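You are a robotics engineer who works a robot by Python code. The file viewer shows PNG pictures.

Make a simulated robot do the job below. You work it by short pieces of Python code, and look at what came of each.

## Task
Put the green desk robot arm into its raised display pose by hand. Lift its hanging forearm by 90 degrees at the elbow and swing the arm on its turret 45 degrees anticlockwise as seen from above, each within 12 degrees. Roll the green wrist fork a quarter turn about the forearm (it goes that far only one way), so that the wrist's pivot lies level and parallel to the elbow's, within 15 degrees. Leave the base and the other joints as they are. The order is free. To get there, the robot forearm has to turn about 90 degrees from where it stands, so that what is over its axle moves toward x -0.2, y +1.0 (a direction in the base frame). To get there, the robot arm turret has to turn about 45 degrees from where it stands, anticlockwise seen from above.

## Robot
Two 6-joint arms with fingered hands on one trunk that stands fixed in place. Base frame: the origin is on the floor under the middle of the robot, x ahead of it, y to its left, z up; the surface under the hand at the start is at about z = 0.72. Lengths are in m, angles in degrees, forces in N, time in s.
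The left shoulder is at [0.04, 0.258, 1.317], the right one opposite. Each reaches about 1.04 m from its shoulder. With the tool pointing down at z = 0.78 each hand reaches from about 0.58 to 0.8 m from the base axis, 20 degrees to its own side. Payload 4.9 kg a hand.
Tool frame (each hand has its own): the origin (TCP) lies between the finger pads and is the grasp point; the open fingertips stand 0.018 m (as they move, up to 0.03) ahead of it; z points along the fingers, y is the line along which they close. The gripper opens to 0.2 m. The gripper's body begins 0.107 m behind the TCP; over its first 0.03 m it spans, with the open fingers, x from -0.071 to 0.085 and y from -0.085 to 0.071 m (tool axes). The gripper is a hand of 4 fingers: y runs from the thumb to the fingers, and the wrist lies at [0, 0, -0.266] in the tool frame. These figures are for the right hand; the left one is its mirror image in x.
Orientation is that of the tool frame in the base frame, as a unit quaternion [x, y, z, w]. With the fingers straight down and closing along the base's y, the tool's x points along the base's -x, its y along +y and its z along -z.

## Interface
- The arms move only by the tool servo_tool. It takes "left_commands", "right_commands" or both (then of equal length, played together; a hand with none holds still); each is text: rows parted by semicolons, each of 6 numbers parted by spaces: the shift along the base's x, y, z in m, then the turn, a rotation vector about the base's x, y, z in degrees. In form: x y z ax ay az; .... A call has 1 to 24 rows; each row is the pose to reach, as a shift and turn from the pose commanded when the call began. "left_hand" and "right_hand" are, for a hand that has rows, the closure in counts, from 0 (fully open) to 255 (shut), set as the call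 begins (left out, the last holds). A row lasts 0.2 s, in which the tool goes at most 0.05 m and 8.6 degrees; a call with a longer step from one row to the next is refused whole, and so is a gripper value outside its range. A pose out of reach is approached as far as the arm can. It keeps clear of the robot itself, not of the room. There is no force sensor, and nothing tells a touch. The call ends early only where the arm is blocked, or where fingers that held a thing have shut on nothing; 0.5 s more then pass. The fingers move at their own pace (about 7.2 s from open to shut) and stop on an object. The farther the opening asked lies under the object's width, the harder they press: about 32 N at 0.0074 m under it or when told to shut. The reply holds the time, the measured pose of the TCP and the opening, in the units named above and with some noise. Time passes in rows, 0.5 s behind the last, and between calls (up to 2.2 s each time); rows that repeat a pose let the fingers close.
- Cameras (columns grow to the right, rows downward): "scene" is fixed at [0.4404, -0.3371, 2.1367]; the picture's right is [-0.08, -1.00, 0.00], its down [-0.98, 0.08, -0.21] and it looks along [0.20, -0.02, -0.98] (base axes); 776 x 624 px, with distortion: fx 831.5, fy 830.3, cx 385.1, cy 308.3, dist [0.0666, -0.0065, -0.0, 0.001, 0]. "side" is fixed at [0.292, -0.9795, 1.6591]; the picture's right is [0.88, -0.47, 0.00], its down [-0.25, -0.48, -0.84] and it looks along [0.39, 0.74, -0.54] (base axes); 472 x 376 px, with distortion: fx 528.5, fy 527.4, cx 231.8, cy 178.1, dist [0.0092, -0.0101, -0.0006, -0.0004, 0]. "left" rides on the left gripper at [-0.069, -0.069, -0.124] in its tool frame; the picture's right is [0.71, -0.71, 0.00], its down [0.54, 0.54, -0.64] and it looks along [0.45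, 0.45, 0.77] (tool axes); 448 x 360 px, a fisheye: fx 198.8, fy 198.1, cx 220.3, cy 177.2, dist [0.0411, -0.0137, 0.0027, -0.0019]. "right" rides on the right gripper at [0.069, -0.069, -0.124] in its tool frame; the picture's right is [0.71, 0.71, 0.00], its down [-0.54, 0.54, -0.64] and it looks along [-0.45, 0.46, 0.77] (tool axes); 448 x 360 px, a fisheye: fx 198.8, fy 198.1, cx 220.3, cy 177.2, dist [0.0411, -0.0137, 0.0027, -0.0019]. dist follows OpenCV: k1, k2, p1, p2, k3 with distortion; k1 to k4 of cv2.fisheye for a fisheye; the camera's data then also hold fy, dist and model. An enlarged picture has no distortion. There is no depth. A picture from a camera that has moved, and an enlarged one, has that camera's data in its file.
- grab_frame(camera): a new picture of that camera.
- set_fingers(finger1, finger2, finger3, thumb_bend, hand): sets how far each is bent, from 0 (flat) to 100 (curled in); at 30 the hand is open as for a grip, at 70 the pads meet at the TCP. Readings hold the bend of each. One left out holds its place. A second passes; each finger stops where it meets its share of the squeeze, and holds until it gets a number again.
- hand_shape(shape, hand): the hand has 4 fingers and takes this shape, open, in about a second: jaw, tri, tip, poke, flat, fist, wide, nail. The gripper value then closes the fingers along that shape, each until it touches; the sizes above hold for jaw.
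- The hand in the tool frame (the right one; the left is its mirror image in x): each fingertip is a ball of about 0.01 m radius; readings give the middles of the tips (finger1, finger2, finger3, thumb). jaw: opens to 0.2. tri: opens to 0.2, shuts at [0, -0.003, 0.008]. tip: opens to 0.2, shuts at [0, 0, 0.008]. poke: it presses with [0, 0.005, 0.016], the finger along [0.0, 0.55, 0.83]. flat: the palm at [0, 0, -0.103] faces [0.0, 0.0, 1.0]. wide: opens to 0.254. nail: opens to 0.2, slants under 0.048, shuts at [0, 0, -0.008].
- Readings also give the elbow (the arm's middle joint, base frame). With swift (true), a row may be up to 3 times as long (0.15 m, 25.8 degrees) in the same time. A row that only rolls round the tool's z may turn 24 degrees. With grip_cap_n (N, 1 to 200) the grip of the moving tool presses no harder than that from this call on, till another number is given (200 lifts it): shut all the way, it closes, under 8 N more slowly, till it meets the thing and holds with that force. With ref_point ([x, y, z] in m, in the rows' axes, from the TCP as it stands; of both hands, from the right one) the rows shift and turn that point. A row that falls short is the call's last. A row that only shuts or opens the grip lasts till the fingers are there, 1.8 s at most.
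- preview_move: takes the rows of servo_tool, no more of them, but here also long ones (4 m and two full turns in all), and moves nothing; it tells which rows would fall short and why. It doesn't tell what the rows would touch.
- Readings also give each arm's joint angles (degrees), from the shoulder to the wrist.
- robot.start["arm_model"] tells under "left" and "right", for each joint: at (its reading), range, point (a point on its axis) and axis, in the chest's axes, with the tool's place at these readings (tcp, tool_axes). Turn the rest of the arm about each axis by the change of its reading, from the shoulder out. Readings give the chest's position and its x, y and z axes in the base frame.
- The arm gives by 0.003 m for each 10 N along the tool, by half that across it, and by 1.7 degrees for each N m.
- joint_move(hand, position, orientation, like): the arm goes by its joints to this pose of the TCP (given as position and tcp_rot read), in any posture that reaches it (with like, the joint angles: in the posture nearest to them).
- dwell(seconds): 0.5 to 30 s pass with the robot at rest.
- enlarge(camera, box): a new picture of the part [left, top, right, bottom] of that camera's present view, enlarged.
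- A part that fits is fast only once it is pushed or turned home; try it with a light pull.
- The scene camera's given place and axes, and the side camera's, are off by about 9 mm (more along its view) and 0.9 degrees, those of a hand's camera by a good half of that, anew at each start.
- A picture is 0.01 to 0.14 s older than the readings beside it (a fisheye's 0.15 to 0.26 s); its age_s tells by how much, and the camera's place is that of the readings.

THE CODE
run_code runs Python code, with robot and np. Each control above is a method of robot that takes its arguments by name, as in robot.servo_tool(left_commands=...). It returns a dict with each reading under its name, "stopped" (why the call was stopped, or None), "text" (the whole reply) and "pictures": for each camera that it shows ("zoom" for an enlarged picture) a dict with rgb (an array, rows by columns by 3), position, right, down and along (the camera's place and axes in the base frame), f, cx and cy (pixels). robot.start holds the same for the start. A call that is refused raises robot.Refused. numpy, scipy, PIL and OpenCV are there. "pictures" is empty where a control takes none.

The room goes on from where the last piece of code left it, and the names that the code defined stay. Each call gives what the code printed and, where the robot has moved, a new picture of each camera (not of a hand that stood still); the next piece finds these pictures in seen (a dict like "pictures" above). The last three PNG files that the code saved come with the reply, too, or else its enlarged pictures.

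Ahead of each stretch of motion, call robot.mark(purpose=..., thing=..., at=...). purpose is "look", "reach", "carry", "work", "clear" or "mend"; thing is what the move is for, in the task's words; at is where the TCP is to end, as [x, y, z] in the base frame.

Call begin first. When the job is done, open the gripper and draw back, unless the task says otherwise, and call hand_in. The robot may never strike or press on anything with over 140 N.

Request:
begin()

```text
The code runs in /workdir/runs/start0.
clock: 0.0
left_position: [0.3297, 0.3631, 1.3258]
left_tcp_rot: [-0.001, 1.0, 0.0, 0.0]
left_finger_gap: 0.1998
left_shape: jaw
left_bend: [30.0, 30.0, 30.0, 30.0]
left_fingertips: [[-0.1094, -0.0006, 0.0079], [0.0002, 0.1097, 0.0079], [0.11, 0.0, 0.0083], [-0.0006, -0.1101, 0.0078]]
left_joint angles: [24.2, 141.5, 0.0, 125.4, -67.0, 103.1, -101.0]
left_elbow: [-0.0471, 0.4929, 1.5974]
right_position: [0.3932, -0.4483, 1.3251]
right_tcp_rot: [0.246, 0.969, 0.0, 0.0]
right_finger_gap: 0.1998
right_shape: jaw
right_bend: [30.0, 30.0, 30.0, 30.0]
right_fingertips: [[0.1089, -0.0001, 0.0076], [-0.0004, 0.1096, 0.0085], [-0.1083, -0.0001, 0.0076], [-0.0002, -0.1105, 0.0078]]
right_joint angles: [15.5, 131.8, 0.0, 111.9, -81.5, 110.2, 99.0]
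right_elbow: [0.0057, -0.5351, 1.5654]
chest position: [0.0004, -0.0004, 1.3162]
chest axes: [[1.0, 0.0, 0.0], [0.0, 1.0, 0.0], [0.0, 0.0, 1.0]]
at 0 s; pictures: scene, right, left, side
```

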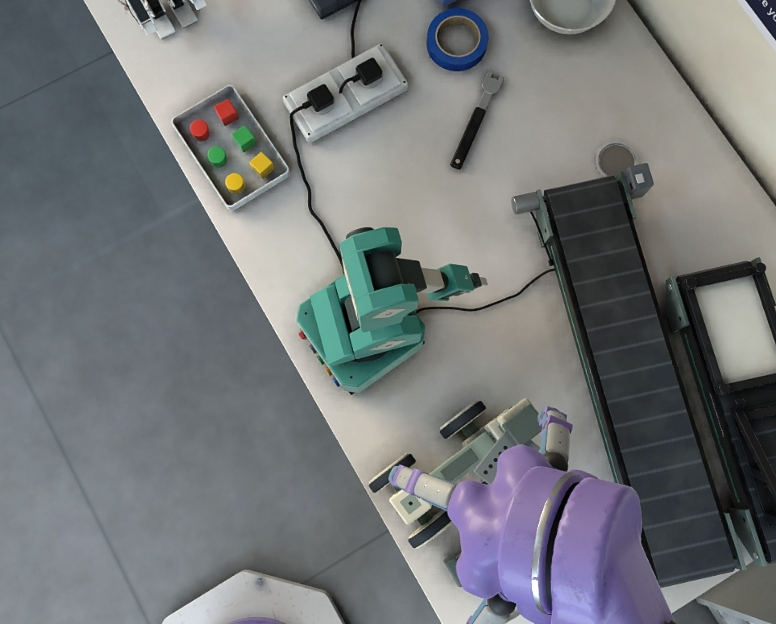

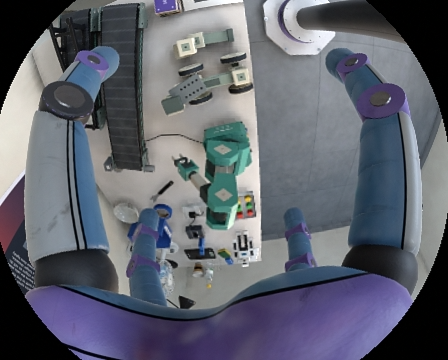

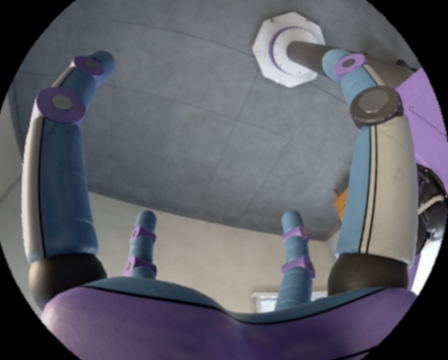

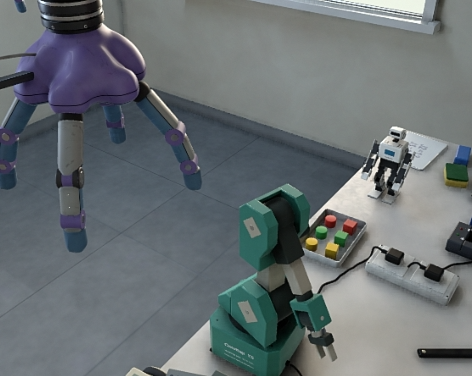

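```python
from PIL import Image
import json
st=robot.start
print(st.keys())
print(st['arm_model'])
for k,p in st['pictures'].items():
    print(k,{a:b for a,b in p.items() if a!='rgb'})
z1=robot.enlarge(camera='scene',box=[280,200,510,410])
z2=robot.enlarge(camera='side',box=[180,170,380,376])
z3=robot.enlarge(camera='right',box=[160,110,280,240])
for i,z in enumerate([z1,z2,z3]):
    p=z['pictures']['zoom']
    print({a:b for a,b in p.items() if a!='rgb'},p['rgb'].shape)
    Image.fromarray(p['rgb']).save(f'z{i}.png')
```

```text
dict_keys(['stopped', 'text', 'clock', 'left_position', 'left_tcp_rot', 'left_finger_gap', 'left_shape', 'left_bend', 'left_fingertips', 'left_joint angles', 'left_elbow', 'right_position', 'right_tcp_rot', 'right_finger_gap', 'right_shape', 'right_bend', 'right_fingertips', 'right_joint angles', 'right_elbow', 'chest position', 'chest axes', 'pictures', 'arm_model'])
{'left': {'at': [24.21, 141.46, 0.0, 125.44, -66.97, 103.14, -100.98], 'range': [[-66.0, 170.0], [-23.0, 147.0], [0.0, 0.0], [2.0, 144.0], [-164.0, 164.0], [-164.0, 164.0], [-172.0, 172.0]], 'point': [[0.04, 0.1816, 0.0], [0.04, 0.2581, 0.0], [0.0041, 0.3279, 0.0799], [-0.0498, 0.4906, 0.2796], [0.0772, 0.4612, 0.2963], [0.3286, 0.3635, 0.2748], [0.3286, 0.3635, 0.2198]], 'axis': [[0.0, -1.0, 0.0], [0.912, 0.0, 0.4101], [0.0, 0.0, 0.0], [0.2556, 0.7821, -0.5683], [-0.929, 0.3613, 0.0795], [-0.1649, 0.8502, 0.4999], [0.0, 0.0003, 1.0]], 'slides': [False, False, False, False, False, False, False], 'tcp': [0.3286, 0.3634, 0.0091], 'tool_axes': [[-1.0, 0.0, 0.0], [0.0, 1.0, -0.0003], [0.0, -0.0003, -1.0]]}, 'right': {'at': [15.55, 131.82, 0.0, 111.93, -81.48, 110.18, 99.03], 'range': [[-66.0, 170.0], [-23.0, 147.0], [0.0, 0.0], [2.0, 144.0], [-164.0, 164.0], [-164.0, 164.0], [-172.0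, 172.0]], 'point': [[0.04, -0.1817, 0.0], [0.04, -0.2581, 0.0], [0.02, -0.3415, 0.0719], [0.0049, -0.5362, 0.2485], [0.1335, -0.5234, 0.2724], [0.3933, -0.4482, 0.2748], [0.3933, -0.4481, 0.2198]], 'axis': [[0.0, -1.0, 0.0], [-0.9634, 0.0, -0.268], [0.0, 0.0, 0.0], [-0.1997, 0.6668, 0.7179], [0.9605, 0.2783, 0.0088], [0.2887, 0.8167, -0.4996], [0.0001, 0.0006, -1.0]], 'slides': [False, False, False, False, False, False, False], 'tcp': [0.3934, -0.448, 0.0091], 'tool_axes': [[-0.8788, 0.4772, 0.0002], [0.4772, 0.8788, 0.0006], [0.0001, 0.0006, -1.0]]}}
scene {'position': array([ 0.4404, -0.3371,  2.1367]), 'right': array([-0.0829, -0.9966,  0.    ]), 'down': array([-0.9753,  0.0812, -0.2054]), 'along': array([ 0.2047, -0.017 , -0.9787]), 'f': 831.5, 'cx': 385.1, 'cy': 308.3, 'fy': 830.3, 'dist': array([ 0.0666, -0.0065, -0.    ,  0.001 ,  0.    ]), 'model': 'radial', 'age_s': 0.023}
right {'position': array([ 0.3003, -0.4755,  1.4496]), 'right': array([-2.841e-01,  9.588e-01, -8.000e-04]), 'down': array([0.7335, 0.2178, 0.6439]), 'along': array([ 0.6175,  0.1823, -0.7651]), 'f': 198.8, 'cx': 220.3, 'cy': 177.2, 'fy': 198.1, 'dist': array([ 0.0411, -0.0137,  0.0027, -0.0019]), 'model': 'fisheye', 'age_s': 0.208}
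left {'position': array([0.3981, 0.2936, 1.4499]), 'right': array([-7.072e-01, -7.070e-01, -3.000e-04]), 'down': array([-0.5422,  0.542 ,  0.6422]), 'along': array([-0.4538,  0.4543, -0.7666]), 'f': 198.8, 'cx': 220.3, 'cy': 177.2, 'fy': 198.1, 'dist': array([ 0.0411, -0.0137,  0.0027, -0.0019]), 'model': 'fisheye', 'age_s': 0.24}
side {'position': array([ 0.292 , -0.9795,  1.6591]), 'right': array([ 0.8848, -0.4661,  0.    ]), 'down': array([-0.2527, -0.4797, -0.8402]), 'along': array([ 0.3916,  0.7434, -0.5422]), 'f': 528.5, 'cx': 231.8, 'cy': 178.1, 'fy': 527.4, 'dist': array([ 0.0092, -0.0101, -0.0006, -0.0004,  0.    ]), 'model': 'radial', 'age_s': 0.035}
{'position': array([ 0.4404, -0.3371,  2.1367]), 'right': array([-0.0829, -0.9966,  0.    ]), 'down': array([-0.9753,  0.0812, -0.2054]), 'along': array([ 0.2047, -0.017 , -0.9787]), 'f': 2488.0, 'cx': 358.5, 'cy': 324.0, 'age_s': 0.023} (628, 776, 3)
{'position': array([ 0.292 , -0.9795,  1.6591]), 'right': array([ 0.8848, -0.4661,  0.    ]), 'down': array([-0.2527, -0.4797, -0.8402]), 'along': array([ 0.3916,  0.7434, -0.5422]), 'f': 963.5, 'cx': 148.0, 'cy': 14.7, 'age_s': 0.035} (376, 472, 3)
{'position': array([ 0.3003, -0.4755,  1.4496]), 'right': array([-2.841e-01,  9.588e-01, -8.000e-04]), 'down': array([0.7335, 0.2178, 0.6439]), 'along': array([ 0.6175,  0.1823, -0.7651]), 'f': 642.2, 'cx': 225.0, 'cy': 231.8, 'age_s': 0.208} (448, 448, 3)
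at 0 s; pictures: z0.png, z1.png, z2.png
```

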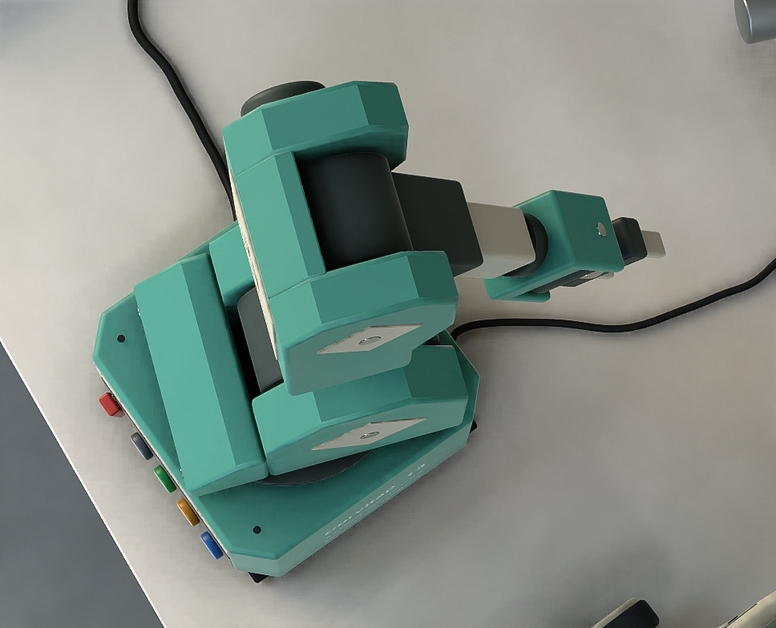

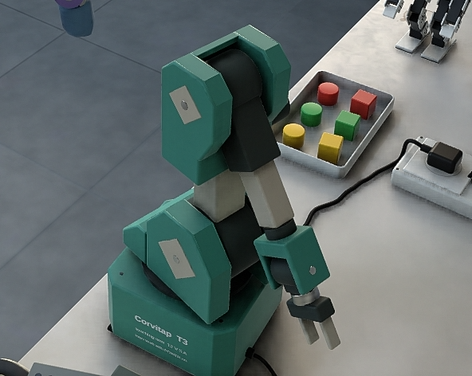

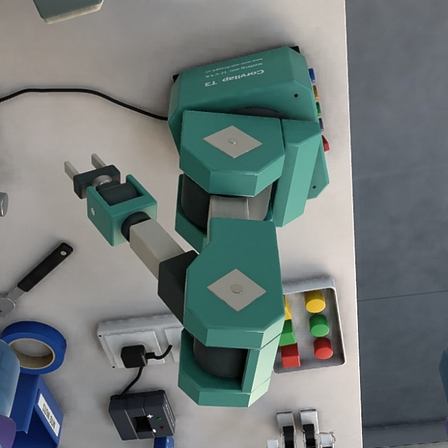

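```python
Z={}
def zoom(name,cam,box,scale=2):
    z=robot.enlarge(camera=cam,box=box)
    p=z['pictures']['zoom']; Z[name]=p
    im=Image.fromarray(p['rgb'])
    im=im.resize((int(im.width*scale),int(im.height*scale)),Image.LANCZOS); im.save(name+'.png'); p['scale']=scale
    print(name,p['f'],p['cx'],p['cy'],p['rgb'].shape)
    return p
Z['s0']=z1['pictures']['zoom'];Z['d0']=z2['pictures']['zoom'];Z['r0']=z3['pictures']['zoom']
for k in Z: Z[k]['scale']=1
zoom('s1','scene',[385,230,505,326],1.5)
zoom('d1','side',[260,270,370,370],2.5)
zoom('r1','right',[165,145,215,195],2)
```

```text
s1 5386.1 0.4 510.5 (628, 776, 3)
d1 1985.0 -76.6 -345.9 (376, 472, 3)
r1 1671.3 486.2 287.3 (448, 448, 3)
at 0 s; pictures: s1.png, d1.png, r1.png
```

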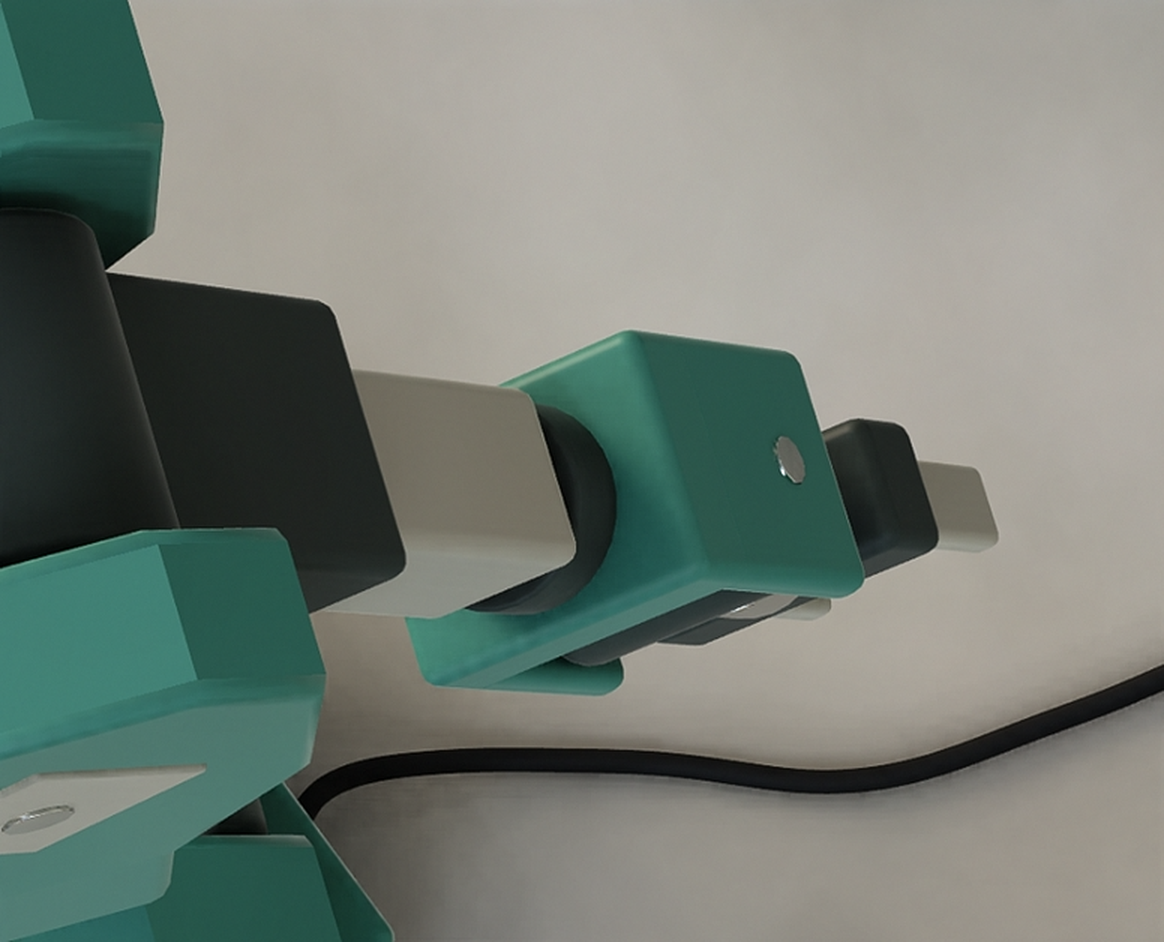

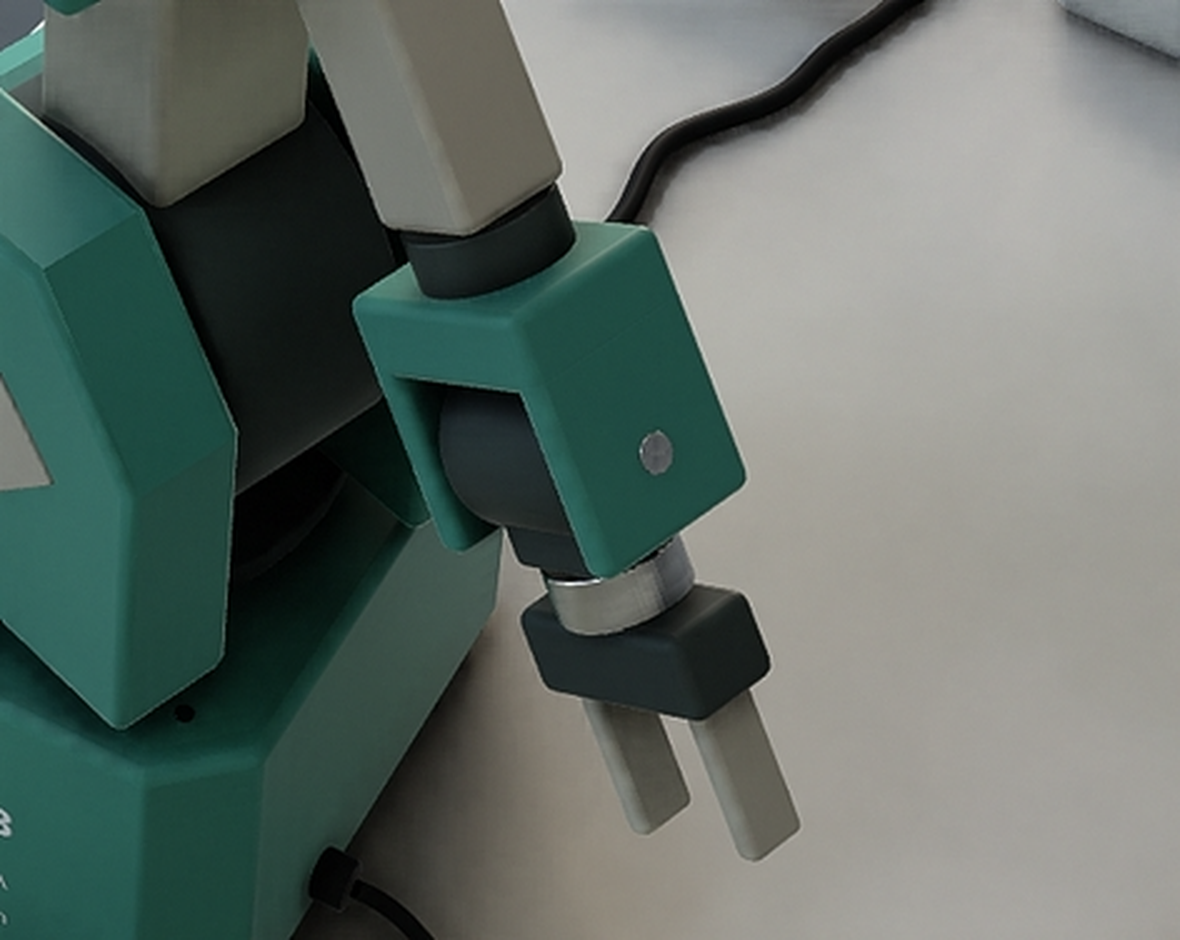

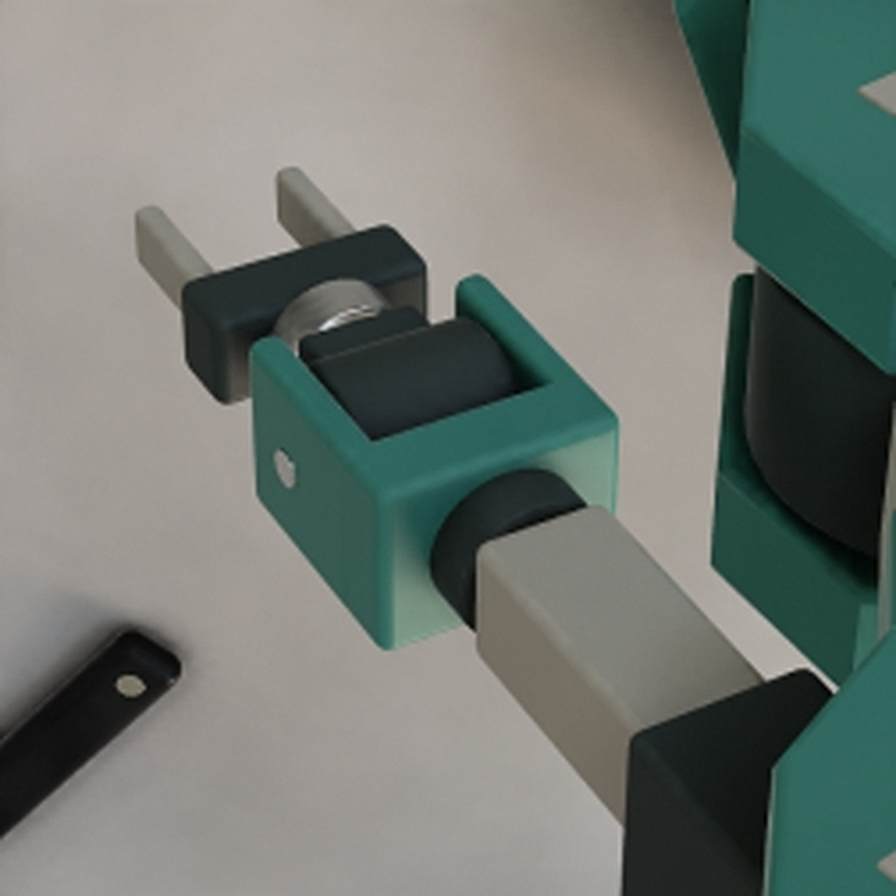

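```python
zoom('s2','scene',[290,280,440,400],1.5)
zoom('d2','side',[220,175,340,275],2.5)
zoom('d3','side',[200,270,320,376],2.5)
```

```text
s2 4304.3 492.0 150.0 (628, 776, 3)
d2 1983.3 55.1 11.7 (376, 472, 3)
d3 1872.5 135.9 -326.3 (376, 472, 3)
at 0 s; pictures: s2.png, d2.png, d3.png
```

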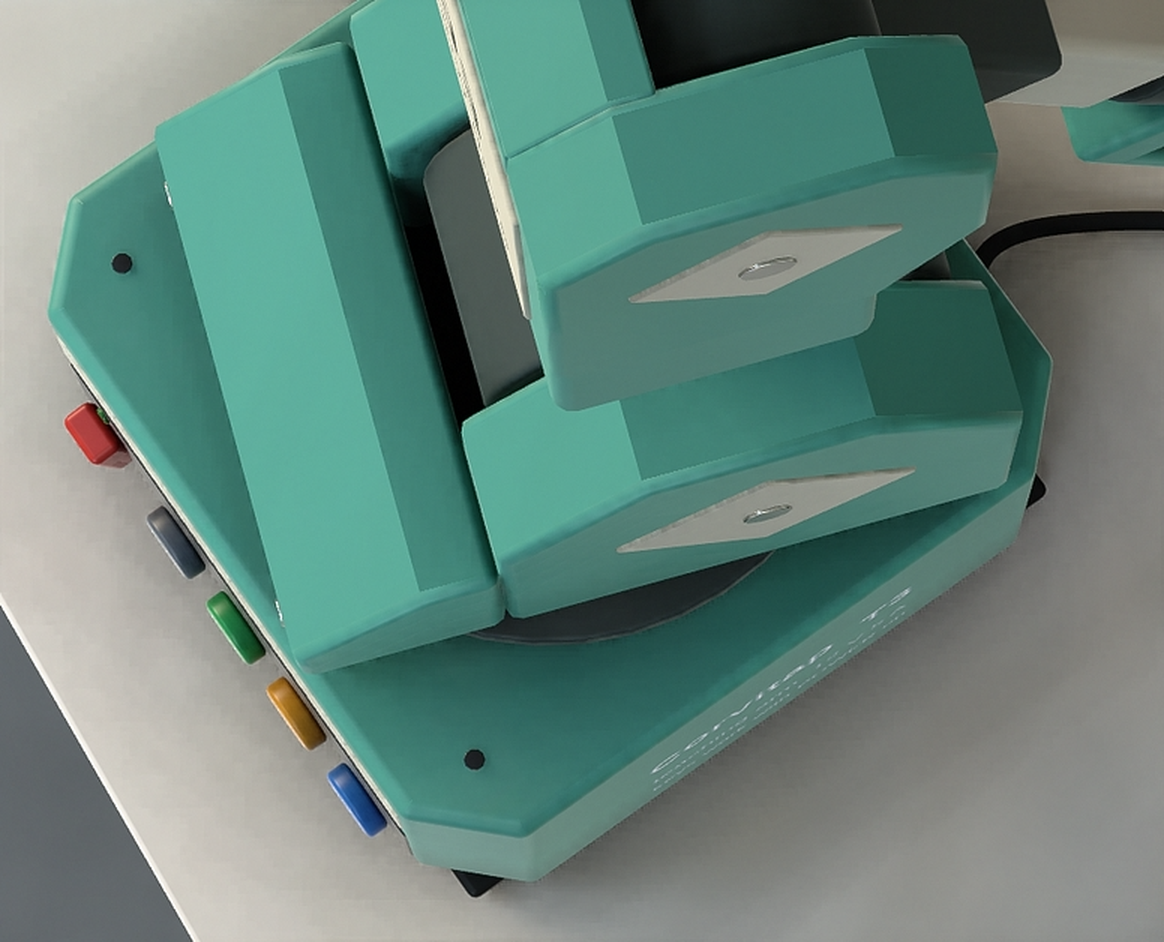

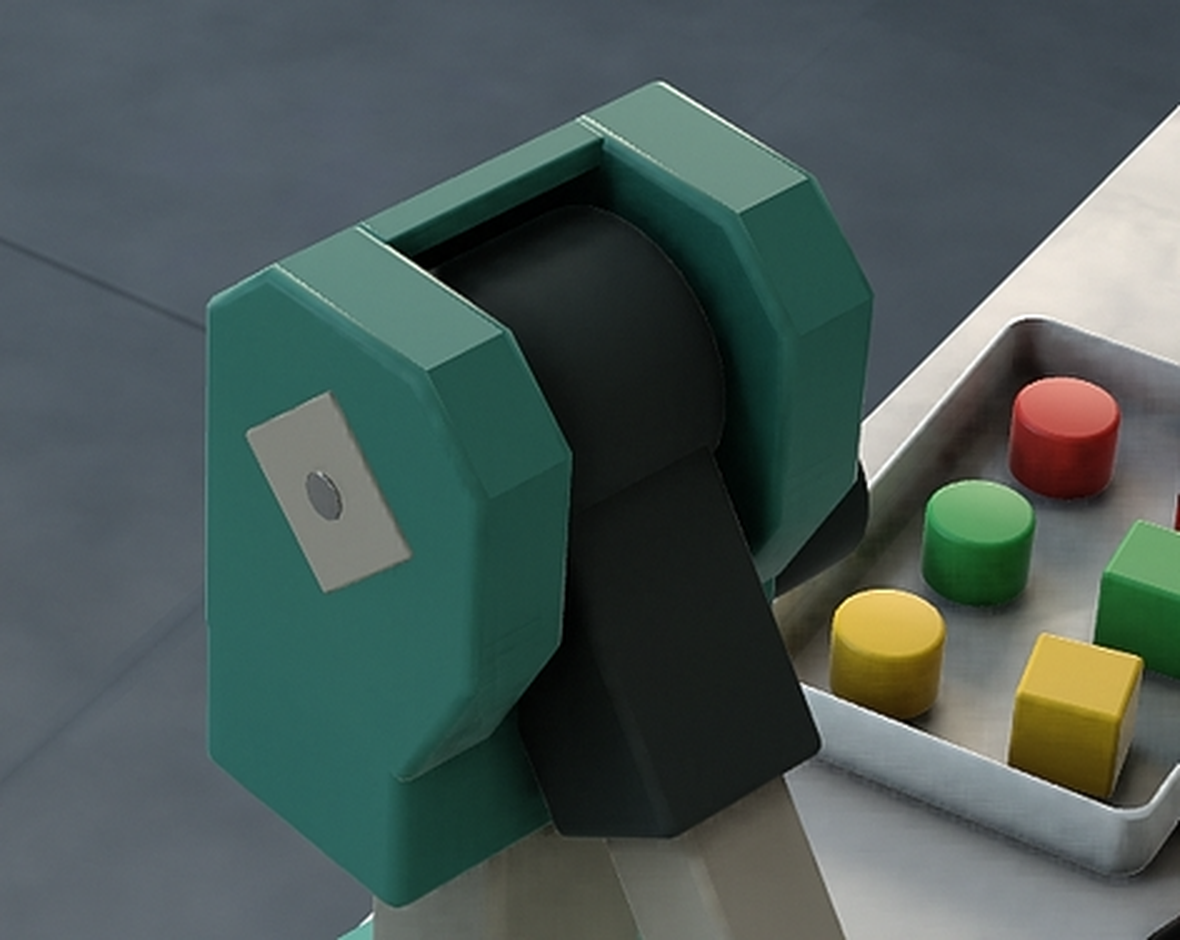

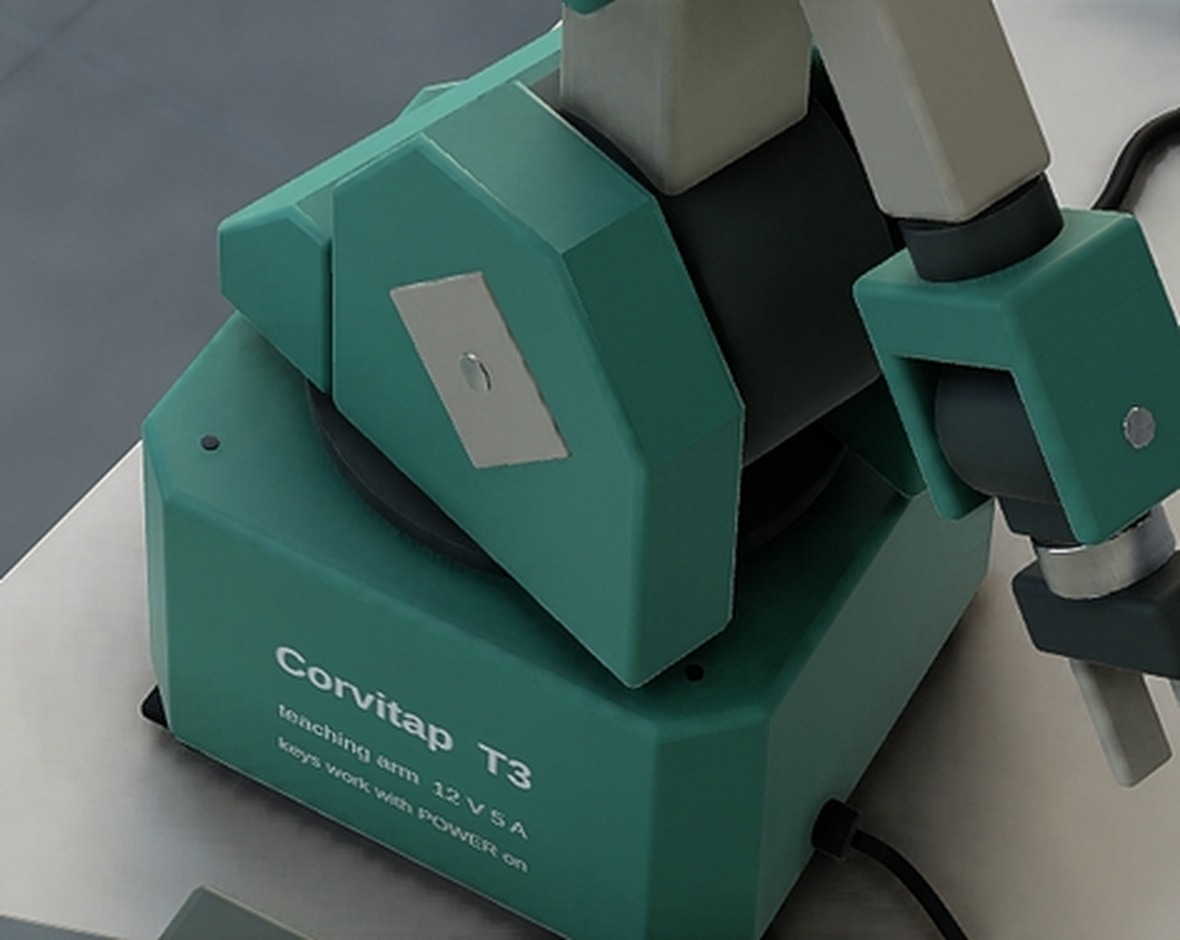

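```python
zoom('r2','right',[198,118,258,178],2)
zoom('r3','right',[192,170,256,234],2)
zoom('s3','scene',[320,220,470,340],1.5)
```

```text
r2 1426.7 165.6 442.4 (448, 448, 3)
r3 1342.1 197.7 49.5 (448, 448, 3)
s3 4304.3 337.0 460.7 (628, 776, 3)
at 0 s; pictures: r2.png, r3.png, s3.png
```

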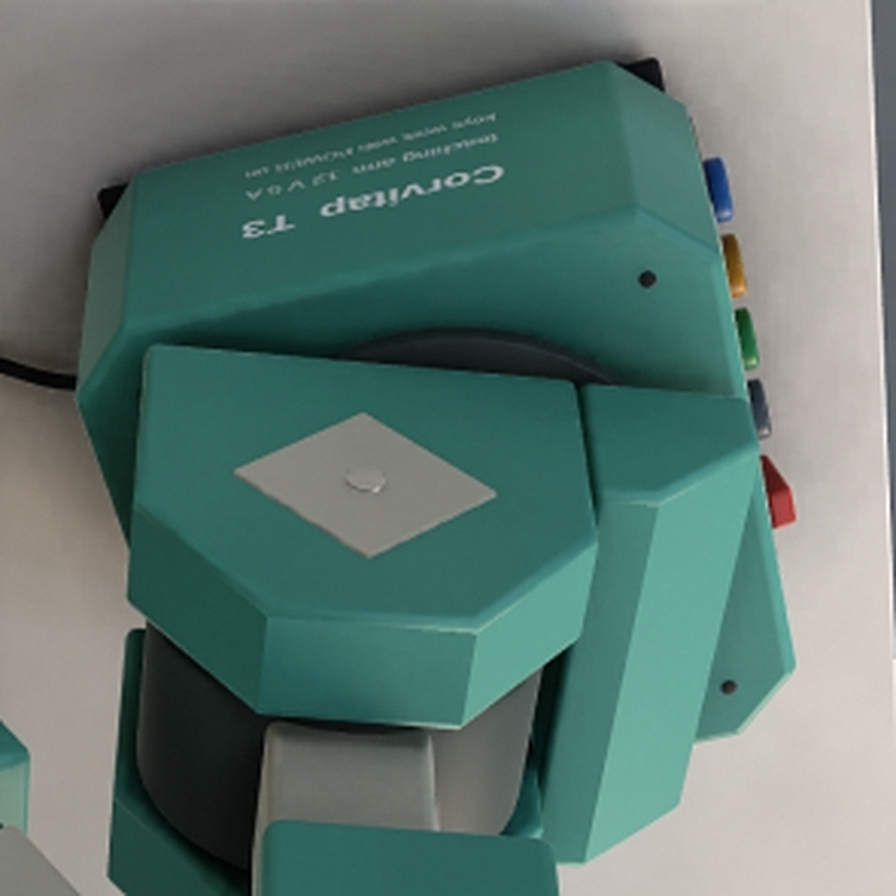

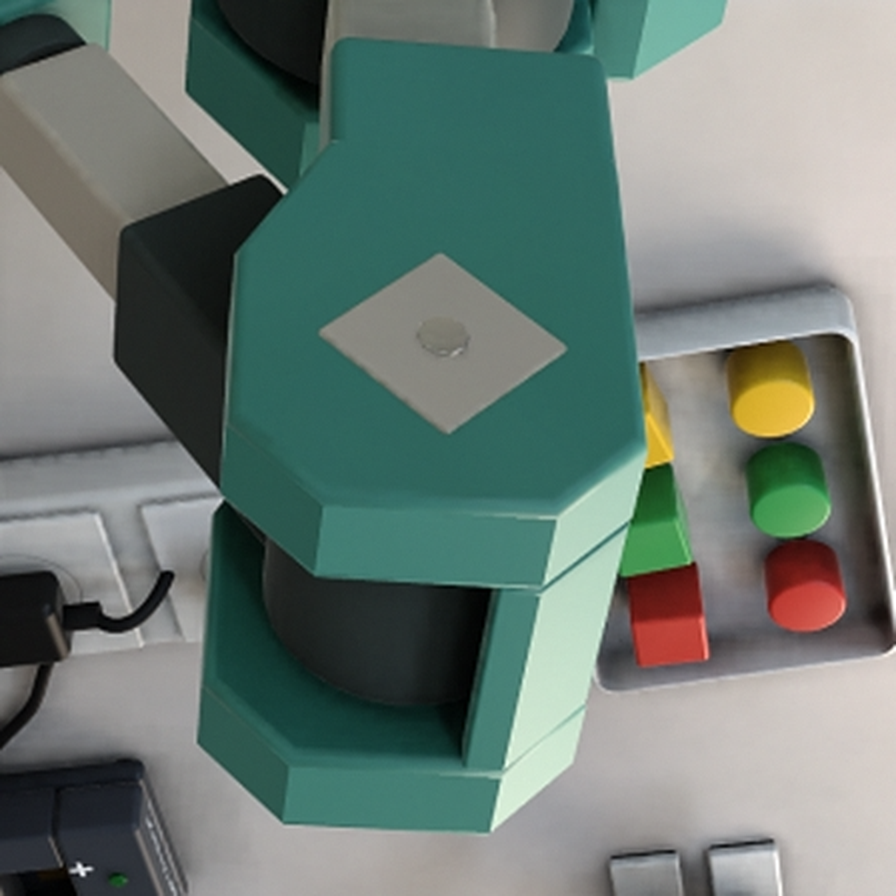

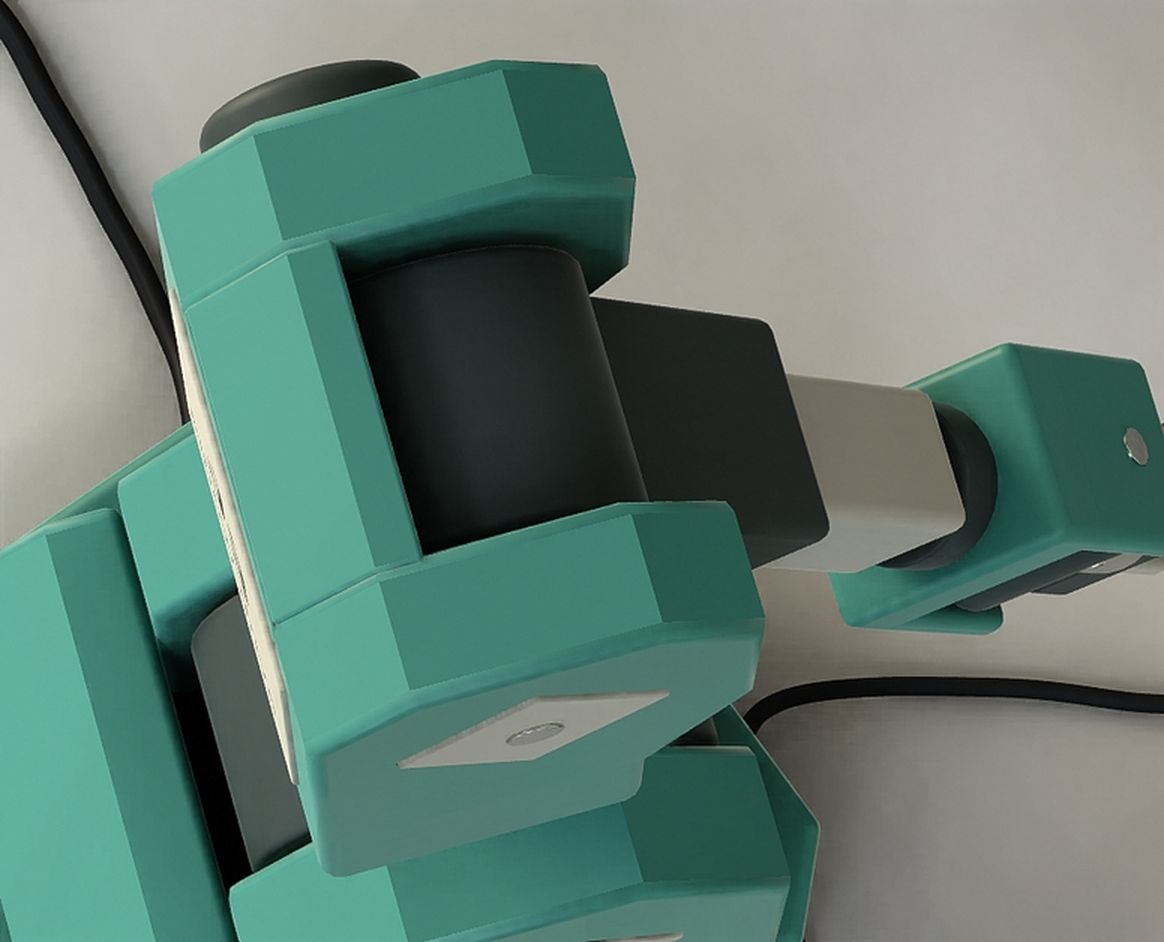

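```python
from scipy.spatial.transform import Rotation as Rot
from scipy.optimize import least_squares
np.set_printoptions(precision=4,suppress=True,linewidth=150)
def nrm(name,u,v):
    p=Z[name]; s=p['scale']
    uu=(u+0.5)/s-0.5; vv=(v+0.5)/s-0.5
    return np.array([(uu-p['cx'])/p['f'],(vv-p['cy'])/p['f']])
def camR(p): return np.array([p['right'],p['down'],p['along']]).T
def ray0(name,u,v):
    p=Z[name]; n=nrm(name,u,v); d=camR(p)@np.r_[n,1]; return p['position'],d/np.linalg.norm(d)
def tri(rays):
    A=np.zeros((3,3));b=np.zeros(3)
    for o,d in rays:
        M=np.eye(3)-np.outer(d,d);A+=M;b+=M@o
    x=np.linalg.solve(A,b)
    return x,[np.linalg.norm(np.cross(x-o,d)) for o,d in rays]
obs={
'epin':[('s3',535,734),('d2',324,495),('r3',443,335)],
'spin':[('s2',767,514),('d3',475,372),('r2',365,479)],
'wpin':[('s1',790,460),('d1',655,452),('r1',285,467)],
'ed_f':[('s3',670,691),('d2',412,556),('r3',319,332)],
'ed_b':[('s3',396,767),('d2',245,434),('r3',567,348)],
'ed_t':[('s3',534,697),('d2',330,391),('r3',448,434)],
'ed_d':[('s3',533,759),('d2',326,592),('r3',440,253)],
'sd_f':[('s2',915,470),('d3',570,457),('r2',233,470)],
'sd_b':[('s2',617,550),('d3',390,291),('r2',497,494)],
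'sd_t':[('s2',767,480),('d3',481,271),('r2',369,558)],
'sd_d':[('s2',765,540),('d3',476,468),('r2',364,412)],
'screw1':[('s2',474,759),('d3',210,442),('r2',647,279)],
'screw2':[('s2',122,263),('r2',728,687)],
'top_nf':[('s3',662,622),('d2',429,371),('r3',323,505)],
'top_nb':[('s3',411,689),('d2',277,265),('r3',555,518)],
'top_ff':[('s3',502,69),('d2',807,179),('r3',283,823)],
'top_fb':[('s3',254,135),('d2',660,83),('r3',491,831)],
'top_fif':[('s3',531,175),('d2',738,213),('r3',289,766)],
'stop_nf':[('s2',875,416),('d3',564,252),('r2',267,617)],
'stop_nb':[('s2',641,479),('d3',425,134),('r2',476,631)],
'fork_tn':[('s1',704,572),('d1',518,320),('r1',385,495)],
'fork_tf':[('s1',630,332),('d1',651,228),('r1',386,648)],
'fork_bn':[('s1',426,682),('d1',355,300),('r1',617,415)],
'fork_etn':[('s1',860,590),('d1',598,574),('r1',256,345)],
'fork_etf':[('s1',797,353),('d1',745,480),('r1',258,497)],
'beam_tn':[('s1',573,555),('d1',468,232),('r1',482,547)],
'beam_tf':[('s1',530,392),('d1',562,176),('r1',478,655)],
'blk_tn':[('s1',404,567),('d2',672,835),('r1',633,737)],
'blk_tf':[('s1',327,303),('d2',821,750),('r3',115,358)],
'tip_tn':[('s1',996,547),('d1',755,860),('r1',139,210)],
'tip_tf':[('s1',977,468),('d1',800,828),('r1',136,256)],
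'redcyl':[('d2',1066,405),('r3',807,597)],
'grncyl':[('d2',980,510),('r3',790,503)],
'yelcyl':[('d2',888,622),('r3',772,403)],
}
for k,o in obs.items():
    x,e=tri([ray0(*a) for a in o]); print(k,x,np.round(e,4))
zoom('d4','side',[0,90,220,265],2.5)
zoom('s4','scene',[380,390,590,530],1.5)
zoom('s5','scene',[165,40,415,230],1.5)
```

```text
epin [ 0.6528 -0.3606  1.0888] [0.0013 0.0066 0.0062]
spin [ 0.6444 -0.3627  0.8861] [0.0031 0.0084 0.0092]
wpin [ 0.7269 -0.4845  0.9462] [0.0034 0.0072 0.0085]
ed_f [ 0.6581 -0.3836  1.0892] [0.0014 0.0063 0.0061]
ed_b [ 0.6493 -0.3369  1.0885] [0.0012 0.0063 0.0058]
ed_t [ 0.6541 -0.36    1.1124] [0.001  0.006  0.0056]
ed_d [ 0.6534 -0.3606  1.0656] [0.0016 0.0068 0.0064]
sd_f [ 0.6508 -0.3926  0.8858] [0.0033 0.0083 0.0091]
sd_b [ 0.6399 -0.3323  0.8853] [0.0026 0.0082 0.0088]
sd_t [ 0.646  -0.3621  0.9158] [0.0025 0.008  0.0086]
sd_d [ 0.6445 -0.3626  0.8558] [0.0034 0.0088 0.0092]
screw1 [ 0.6095 -0.3     0.8204] [0.0033 0.009  0.0099]
screw2 [ 0.7248 -0.2312  0.7954] [0.0021 0.0021]
top_nf [ 0.6616 -0.3814  1.1285] [0.0014 0.006  0.0054]
top_nb [ 0.654  -0.34    1.1279] [0.001  0.0061 0.0054]
top_ff [ 0.7552 -0.3636  1.1295] [0.0014 0.0051 0.0047]
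top_fb [ 0.7484 -0.322   1.1282] [0.0016 0.006  0.0049]
top_fif [ 0.7372 -0.367   1.1293] [0.0016 0.0056 0.0051]
stop_nf [ 0.6533 -0.3833  0.9372] [0.0028 0.0082 0.0085]
stop_nb [ 0.6452 -0.3379  0.9353] [0.0024 0.0082 0.0084]
fork_tn [ 0.7051 -0.4661  0.9742] [0.0029 0.0079 0.008 ]
fork_tf [ 0.7417 -0.4588  0.9743] [0.0028 0.0071 0.0081]
fork_bn [ 0.6977 -0.4259  0.9454] [0.0031 0.0082 0.0089]
fork_etn [ 0.7083 -0.4947  0.934 ] [0.0036 0.0066 0.0083]
fork_etf [ 0.7465 -0.4888  0.9331] [0.0033 0.0068 0.0083]
beam_tn [ 0.7078 -0.4466  0.9786] [0.0028 0.0071 0.0077]
beam_tf [ 0.7329 -0.4425  0.9788] [0.0026 0.0061 0.0069]
blk_tn [ 0.6958 -0.4171  1.0326] [0.0022 0.0068 0.0069]
blk_tf [ 0.7348 -0.4099  1.032 ] [0.0021 0.0063 0.0068]
tip_tn [ 0.7271 -0.5254  0.8756] [0.0043 0.0078 0.0092]
tip_tf [ 0.7395 -0.5239  0.8753] [0.0045 0.0077 0.01  ]
redcyl [ 1.0749 -0.0727  0.7605] [0.0121 0.0121]
grncyl [ 1.0227 -0.1015  0.7613] [0.0115 0.0115]
yelcyl [ 0.9705 -0.1301  0.7621] [0.0107 0.0107]
d4 1134.6 496.9 189.3 (376, 472, 3)
s4 3088.4 19.0 -247.4 (628, 776, 3)
s5 2591.5 682.8 851.6 (628, 776, 3)
at 0 s; pictures: d4.png, s4.png, s5.png
```

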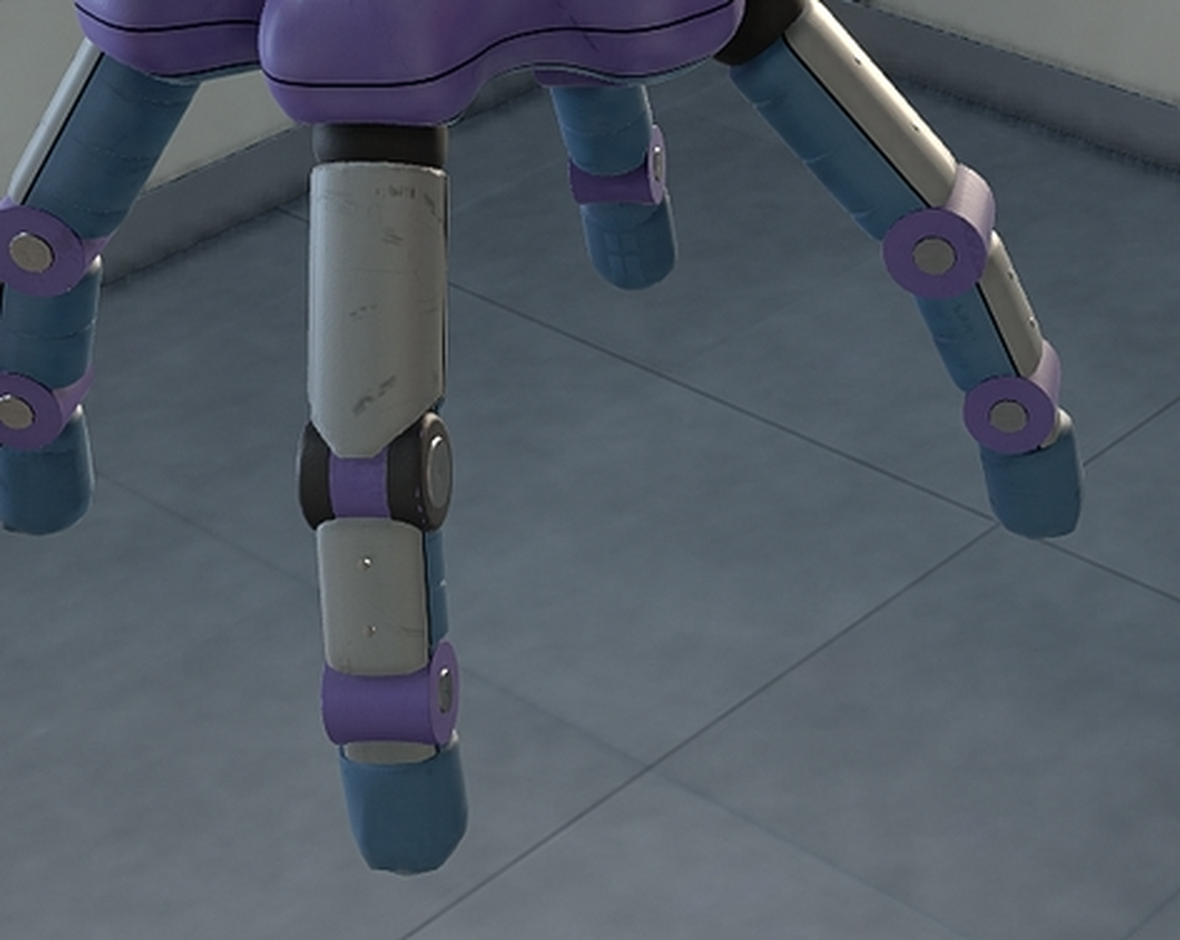

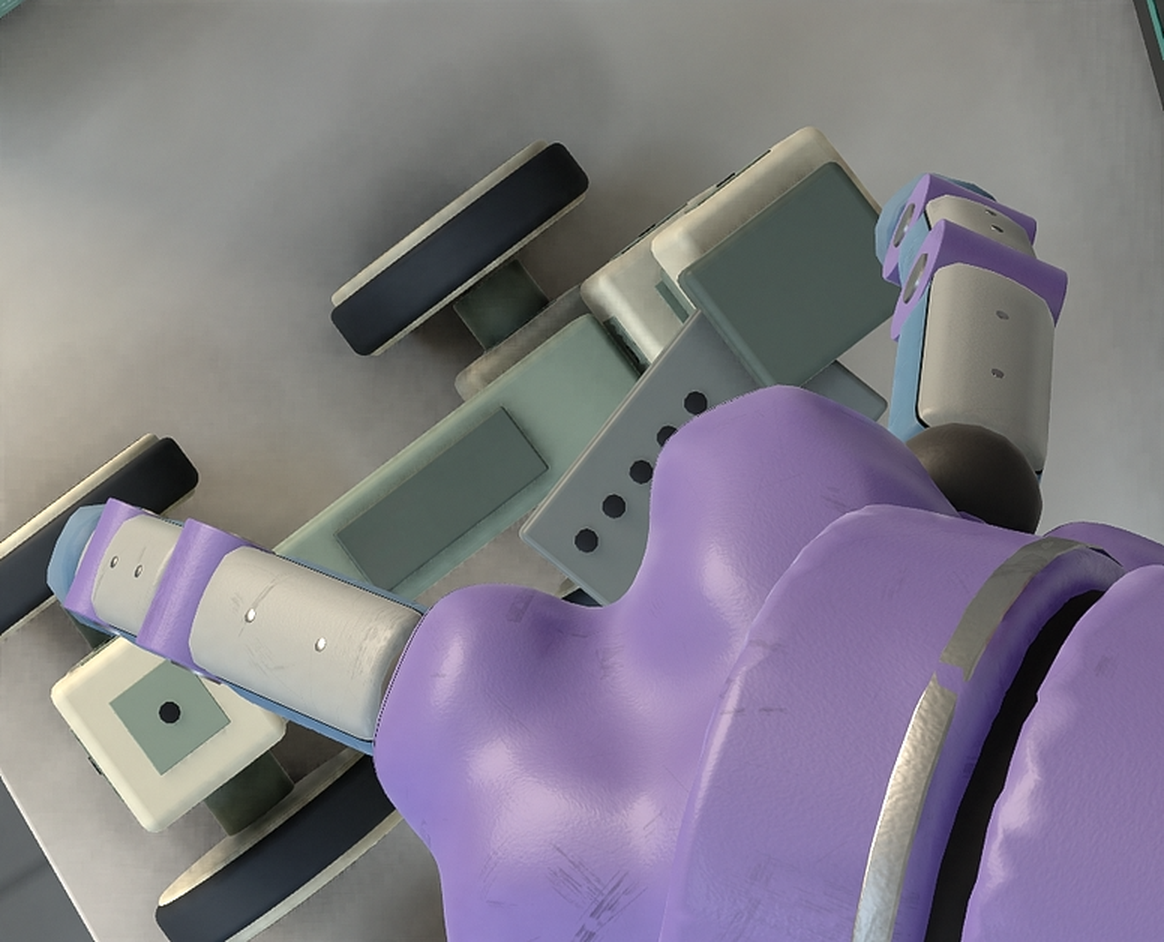

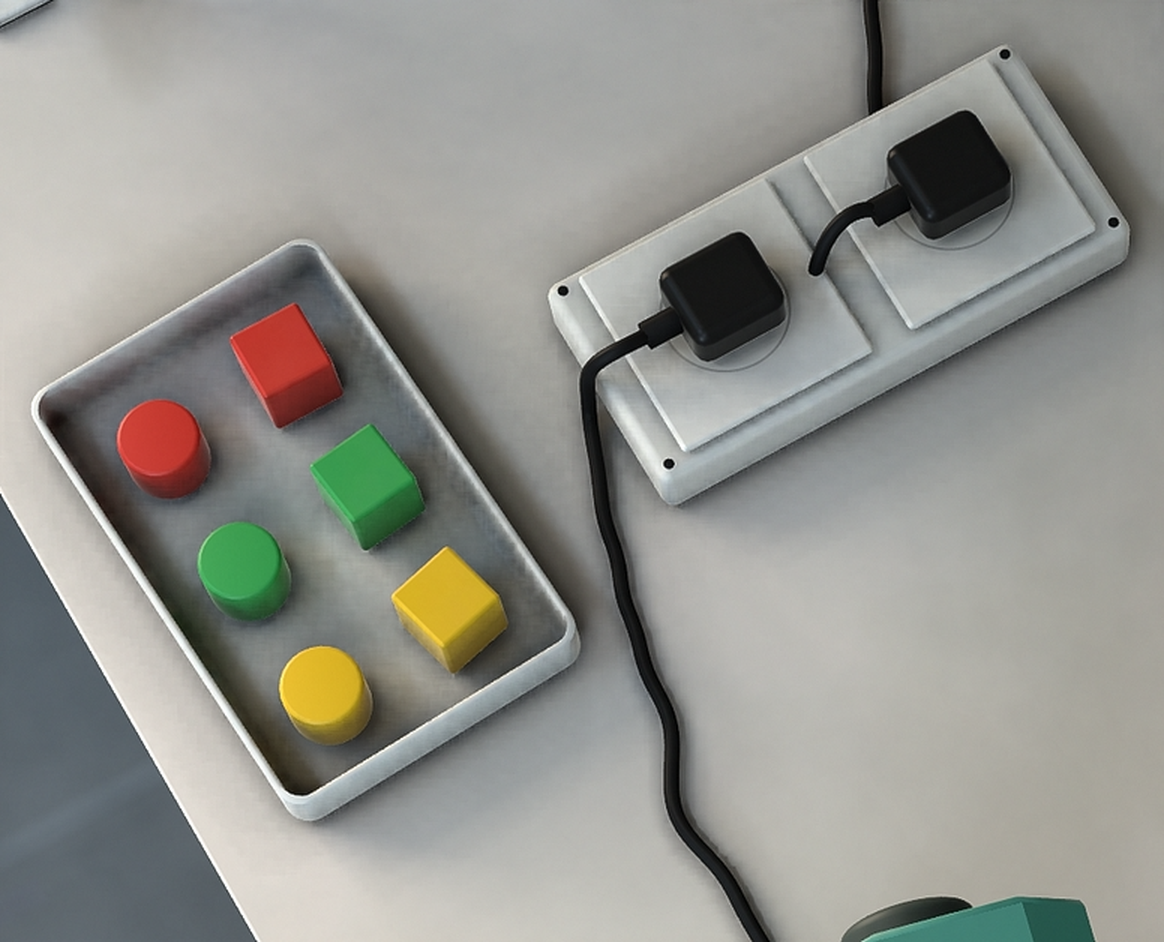

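```python
zoom('r4','right',[60,20,390,270],2.5)
zoom('r5','right',[155,25,265,125],2.5)
zoom('d5','side',[340,215,472,320],2.5)
```

```text
r4 126.6 176.3 271.4 (448, 448, 3)
r5 629.5 267.6 617.4 (448, 448, 3)
d5 1890.6 -386.8 -132.3 (376, 472, 3)
at 0 s; pictures: r4.png, r5.png, d5.png
```

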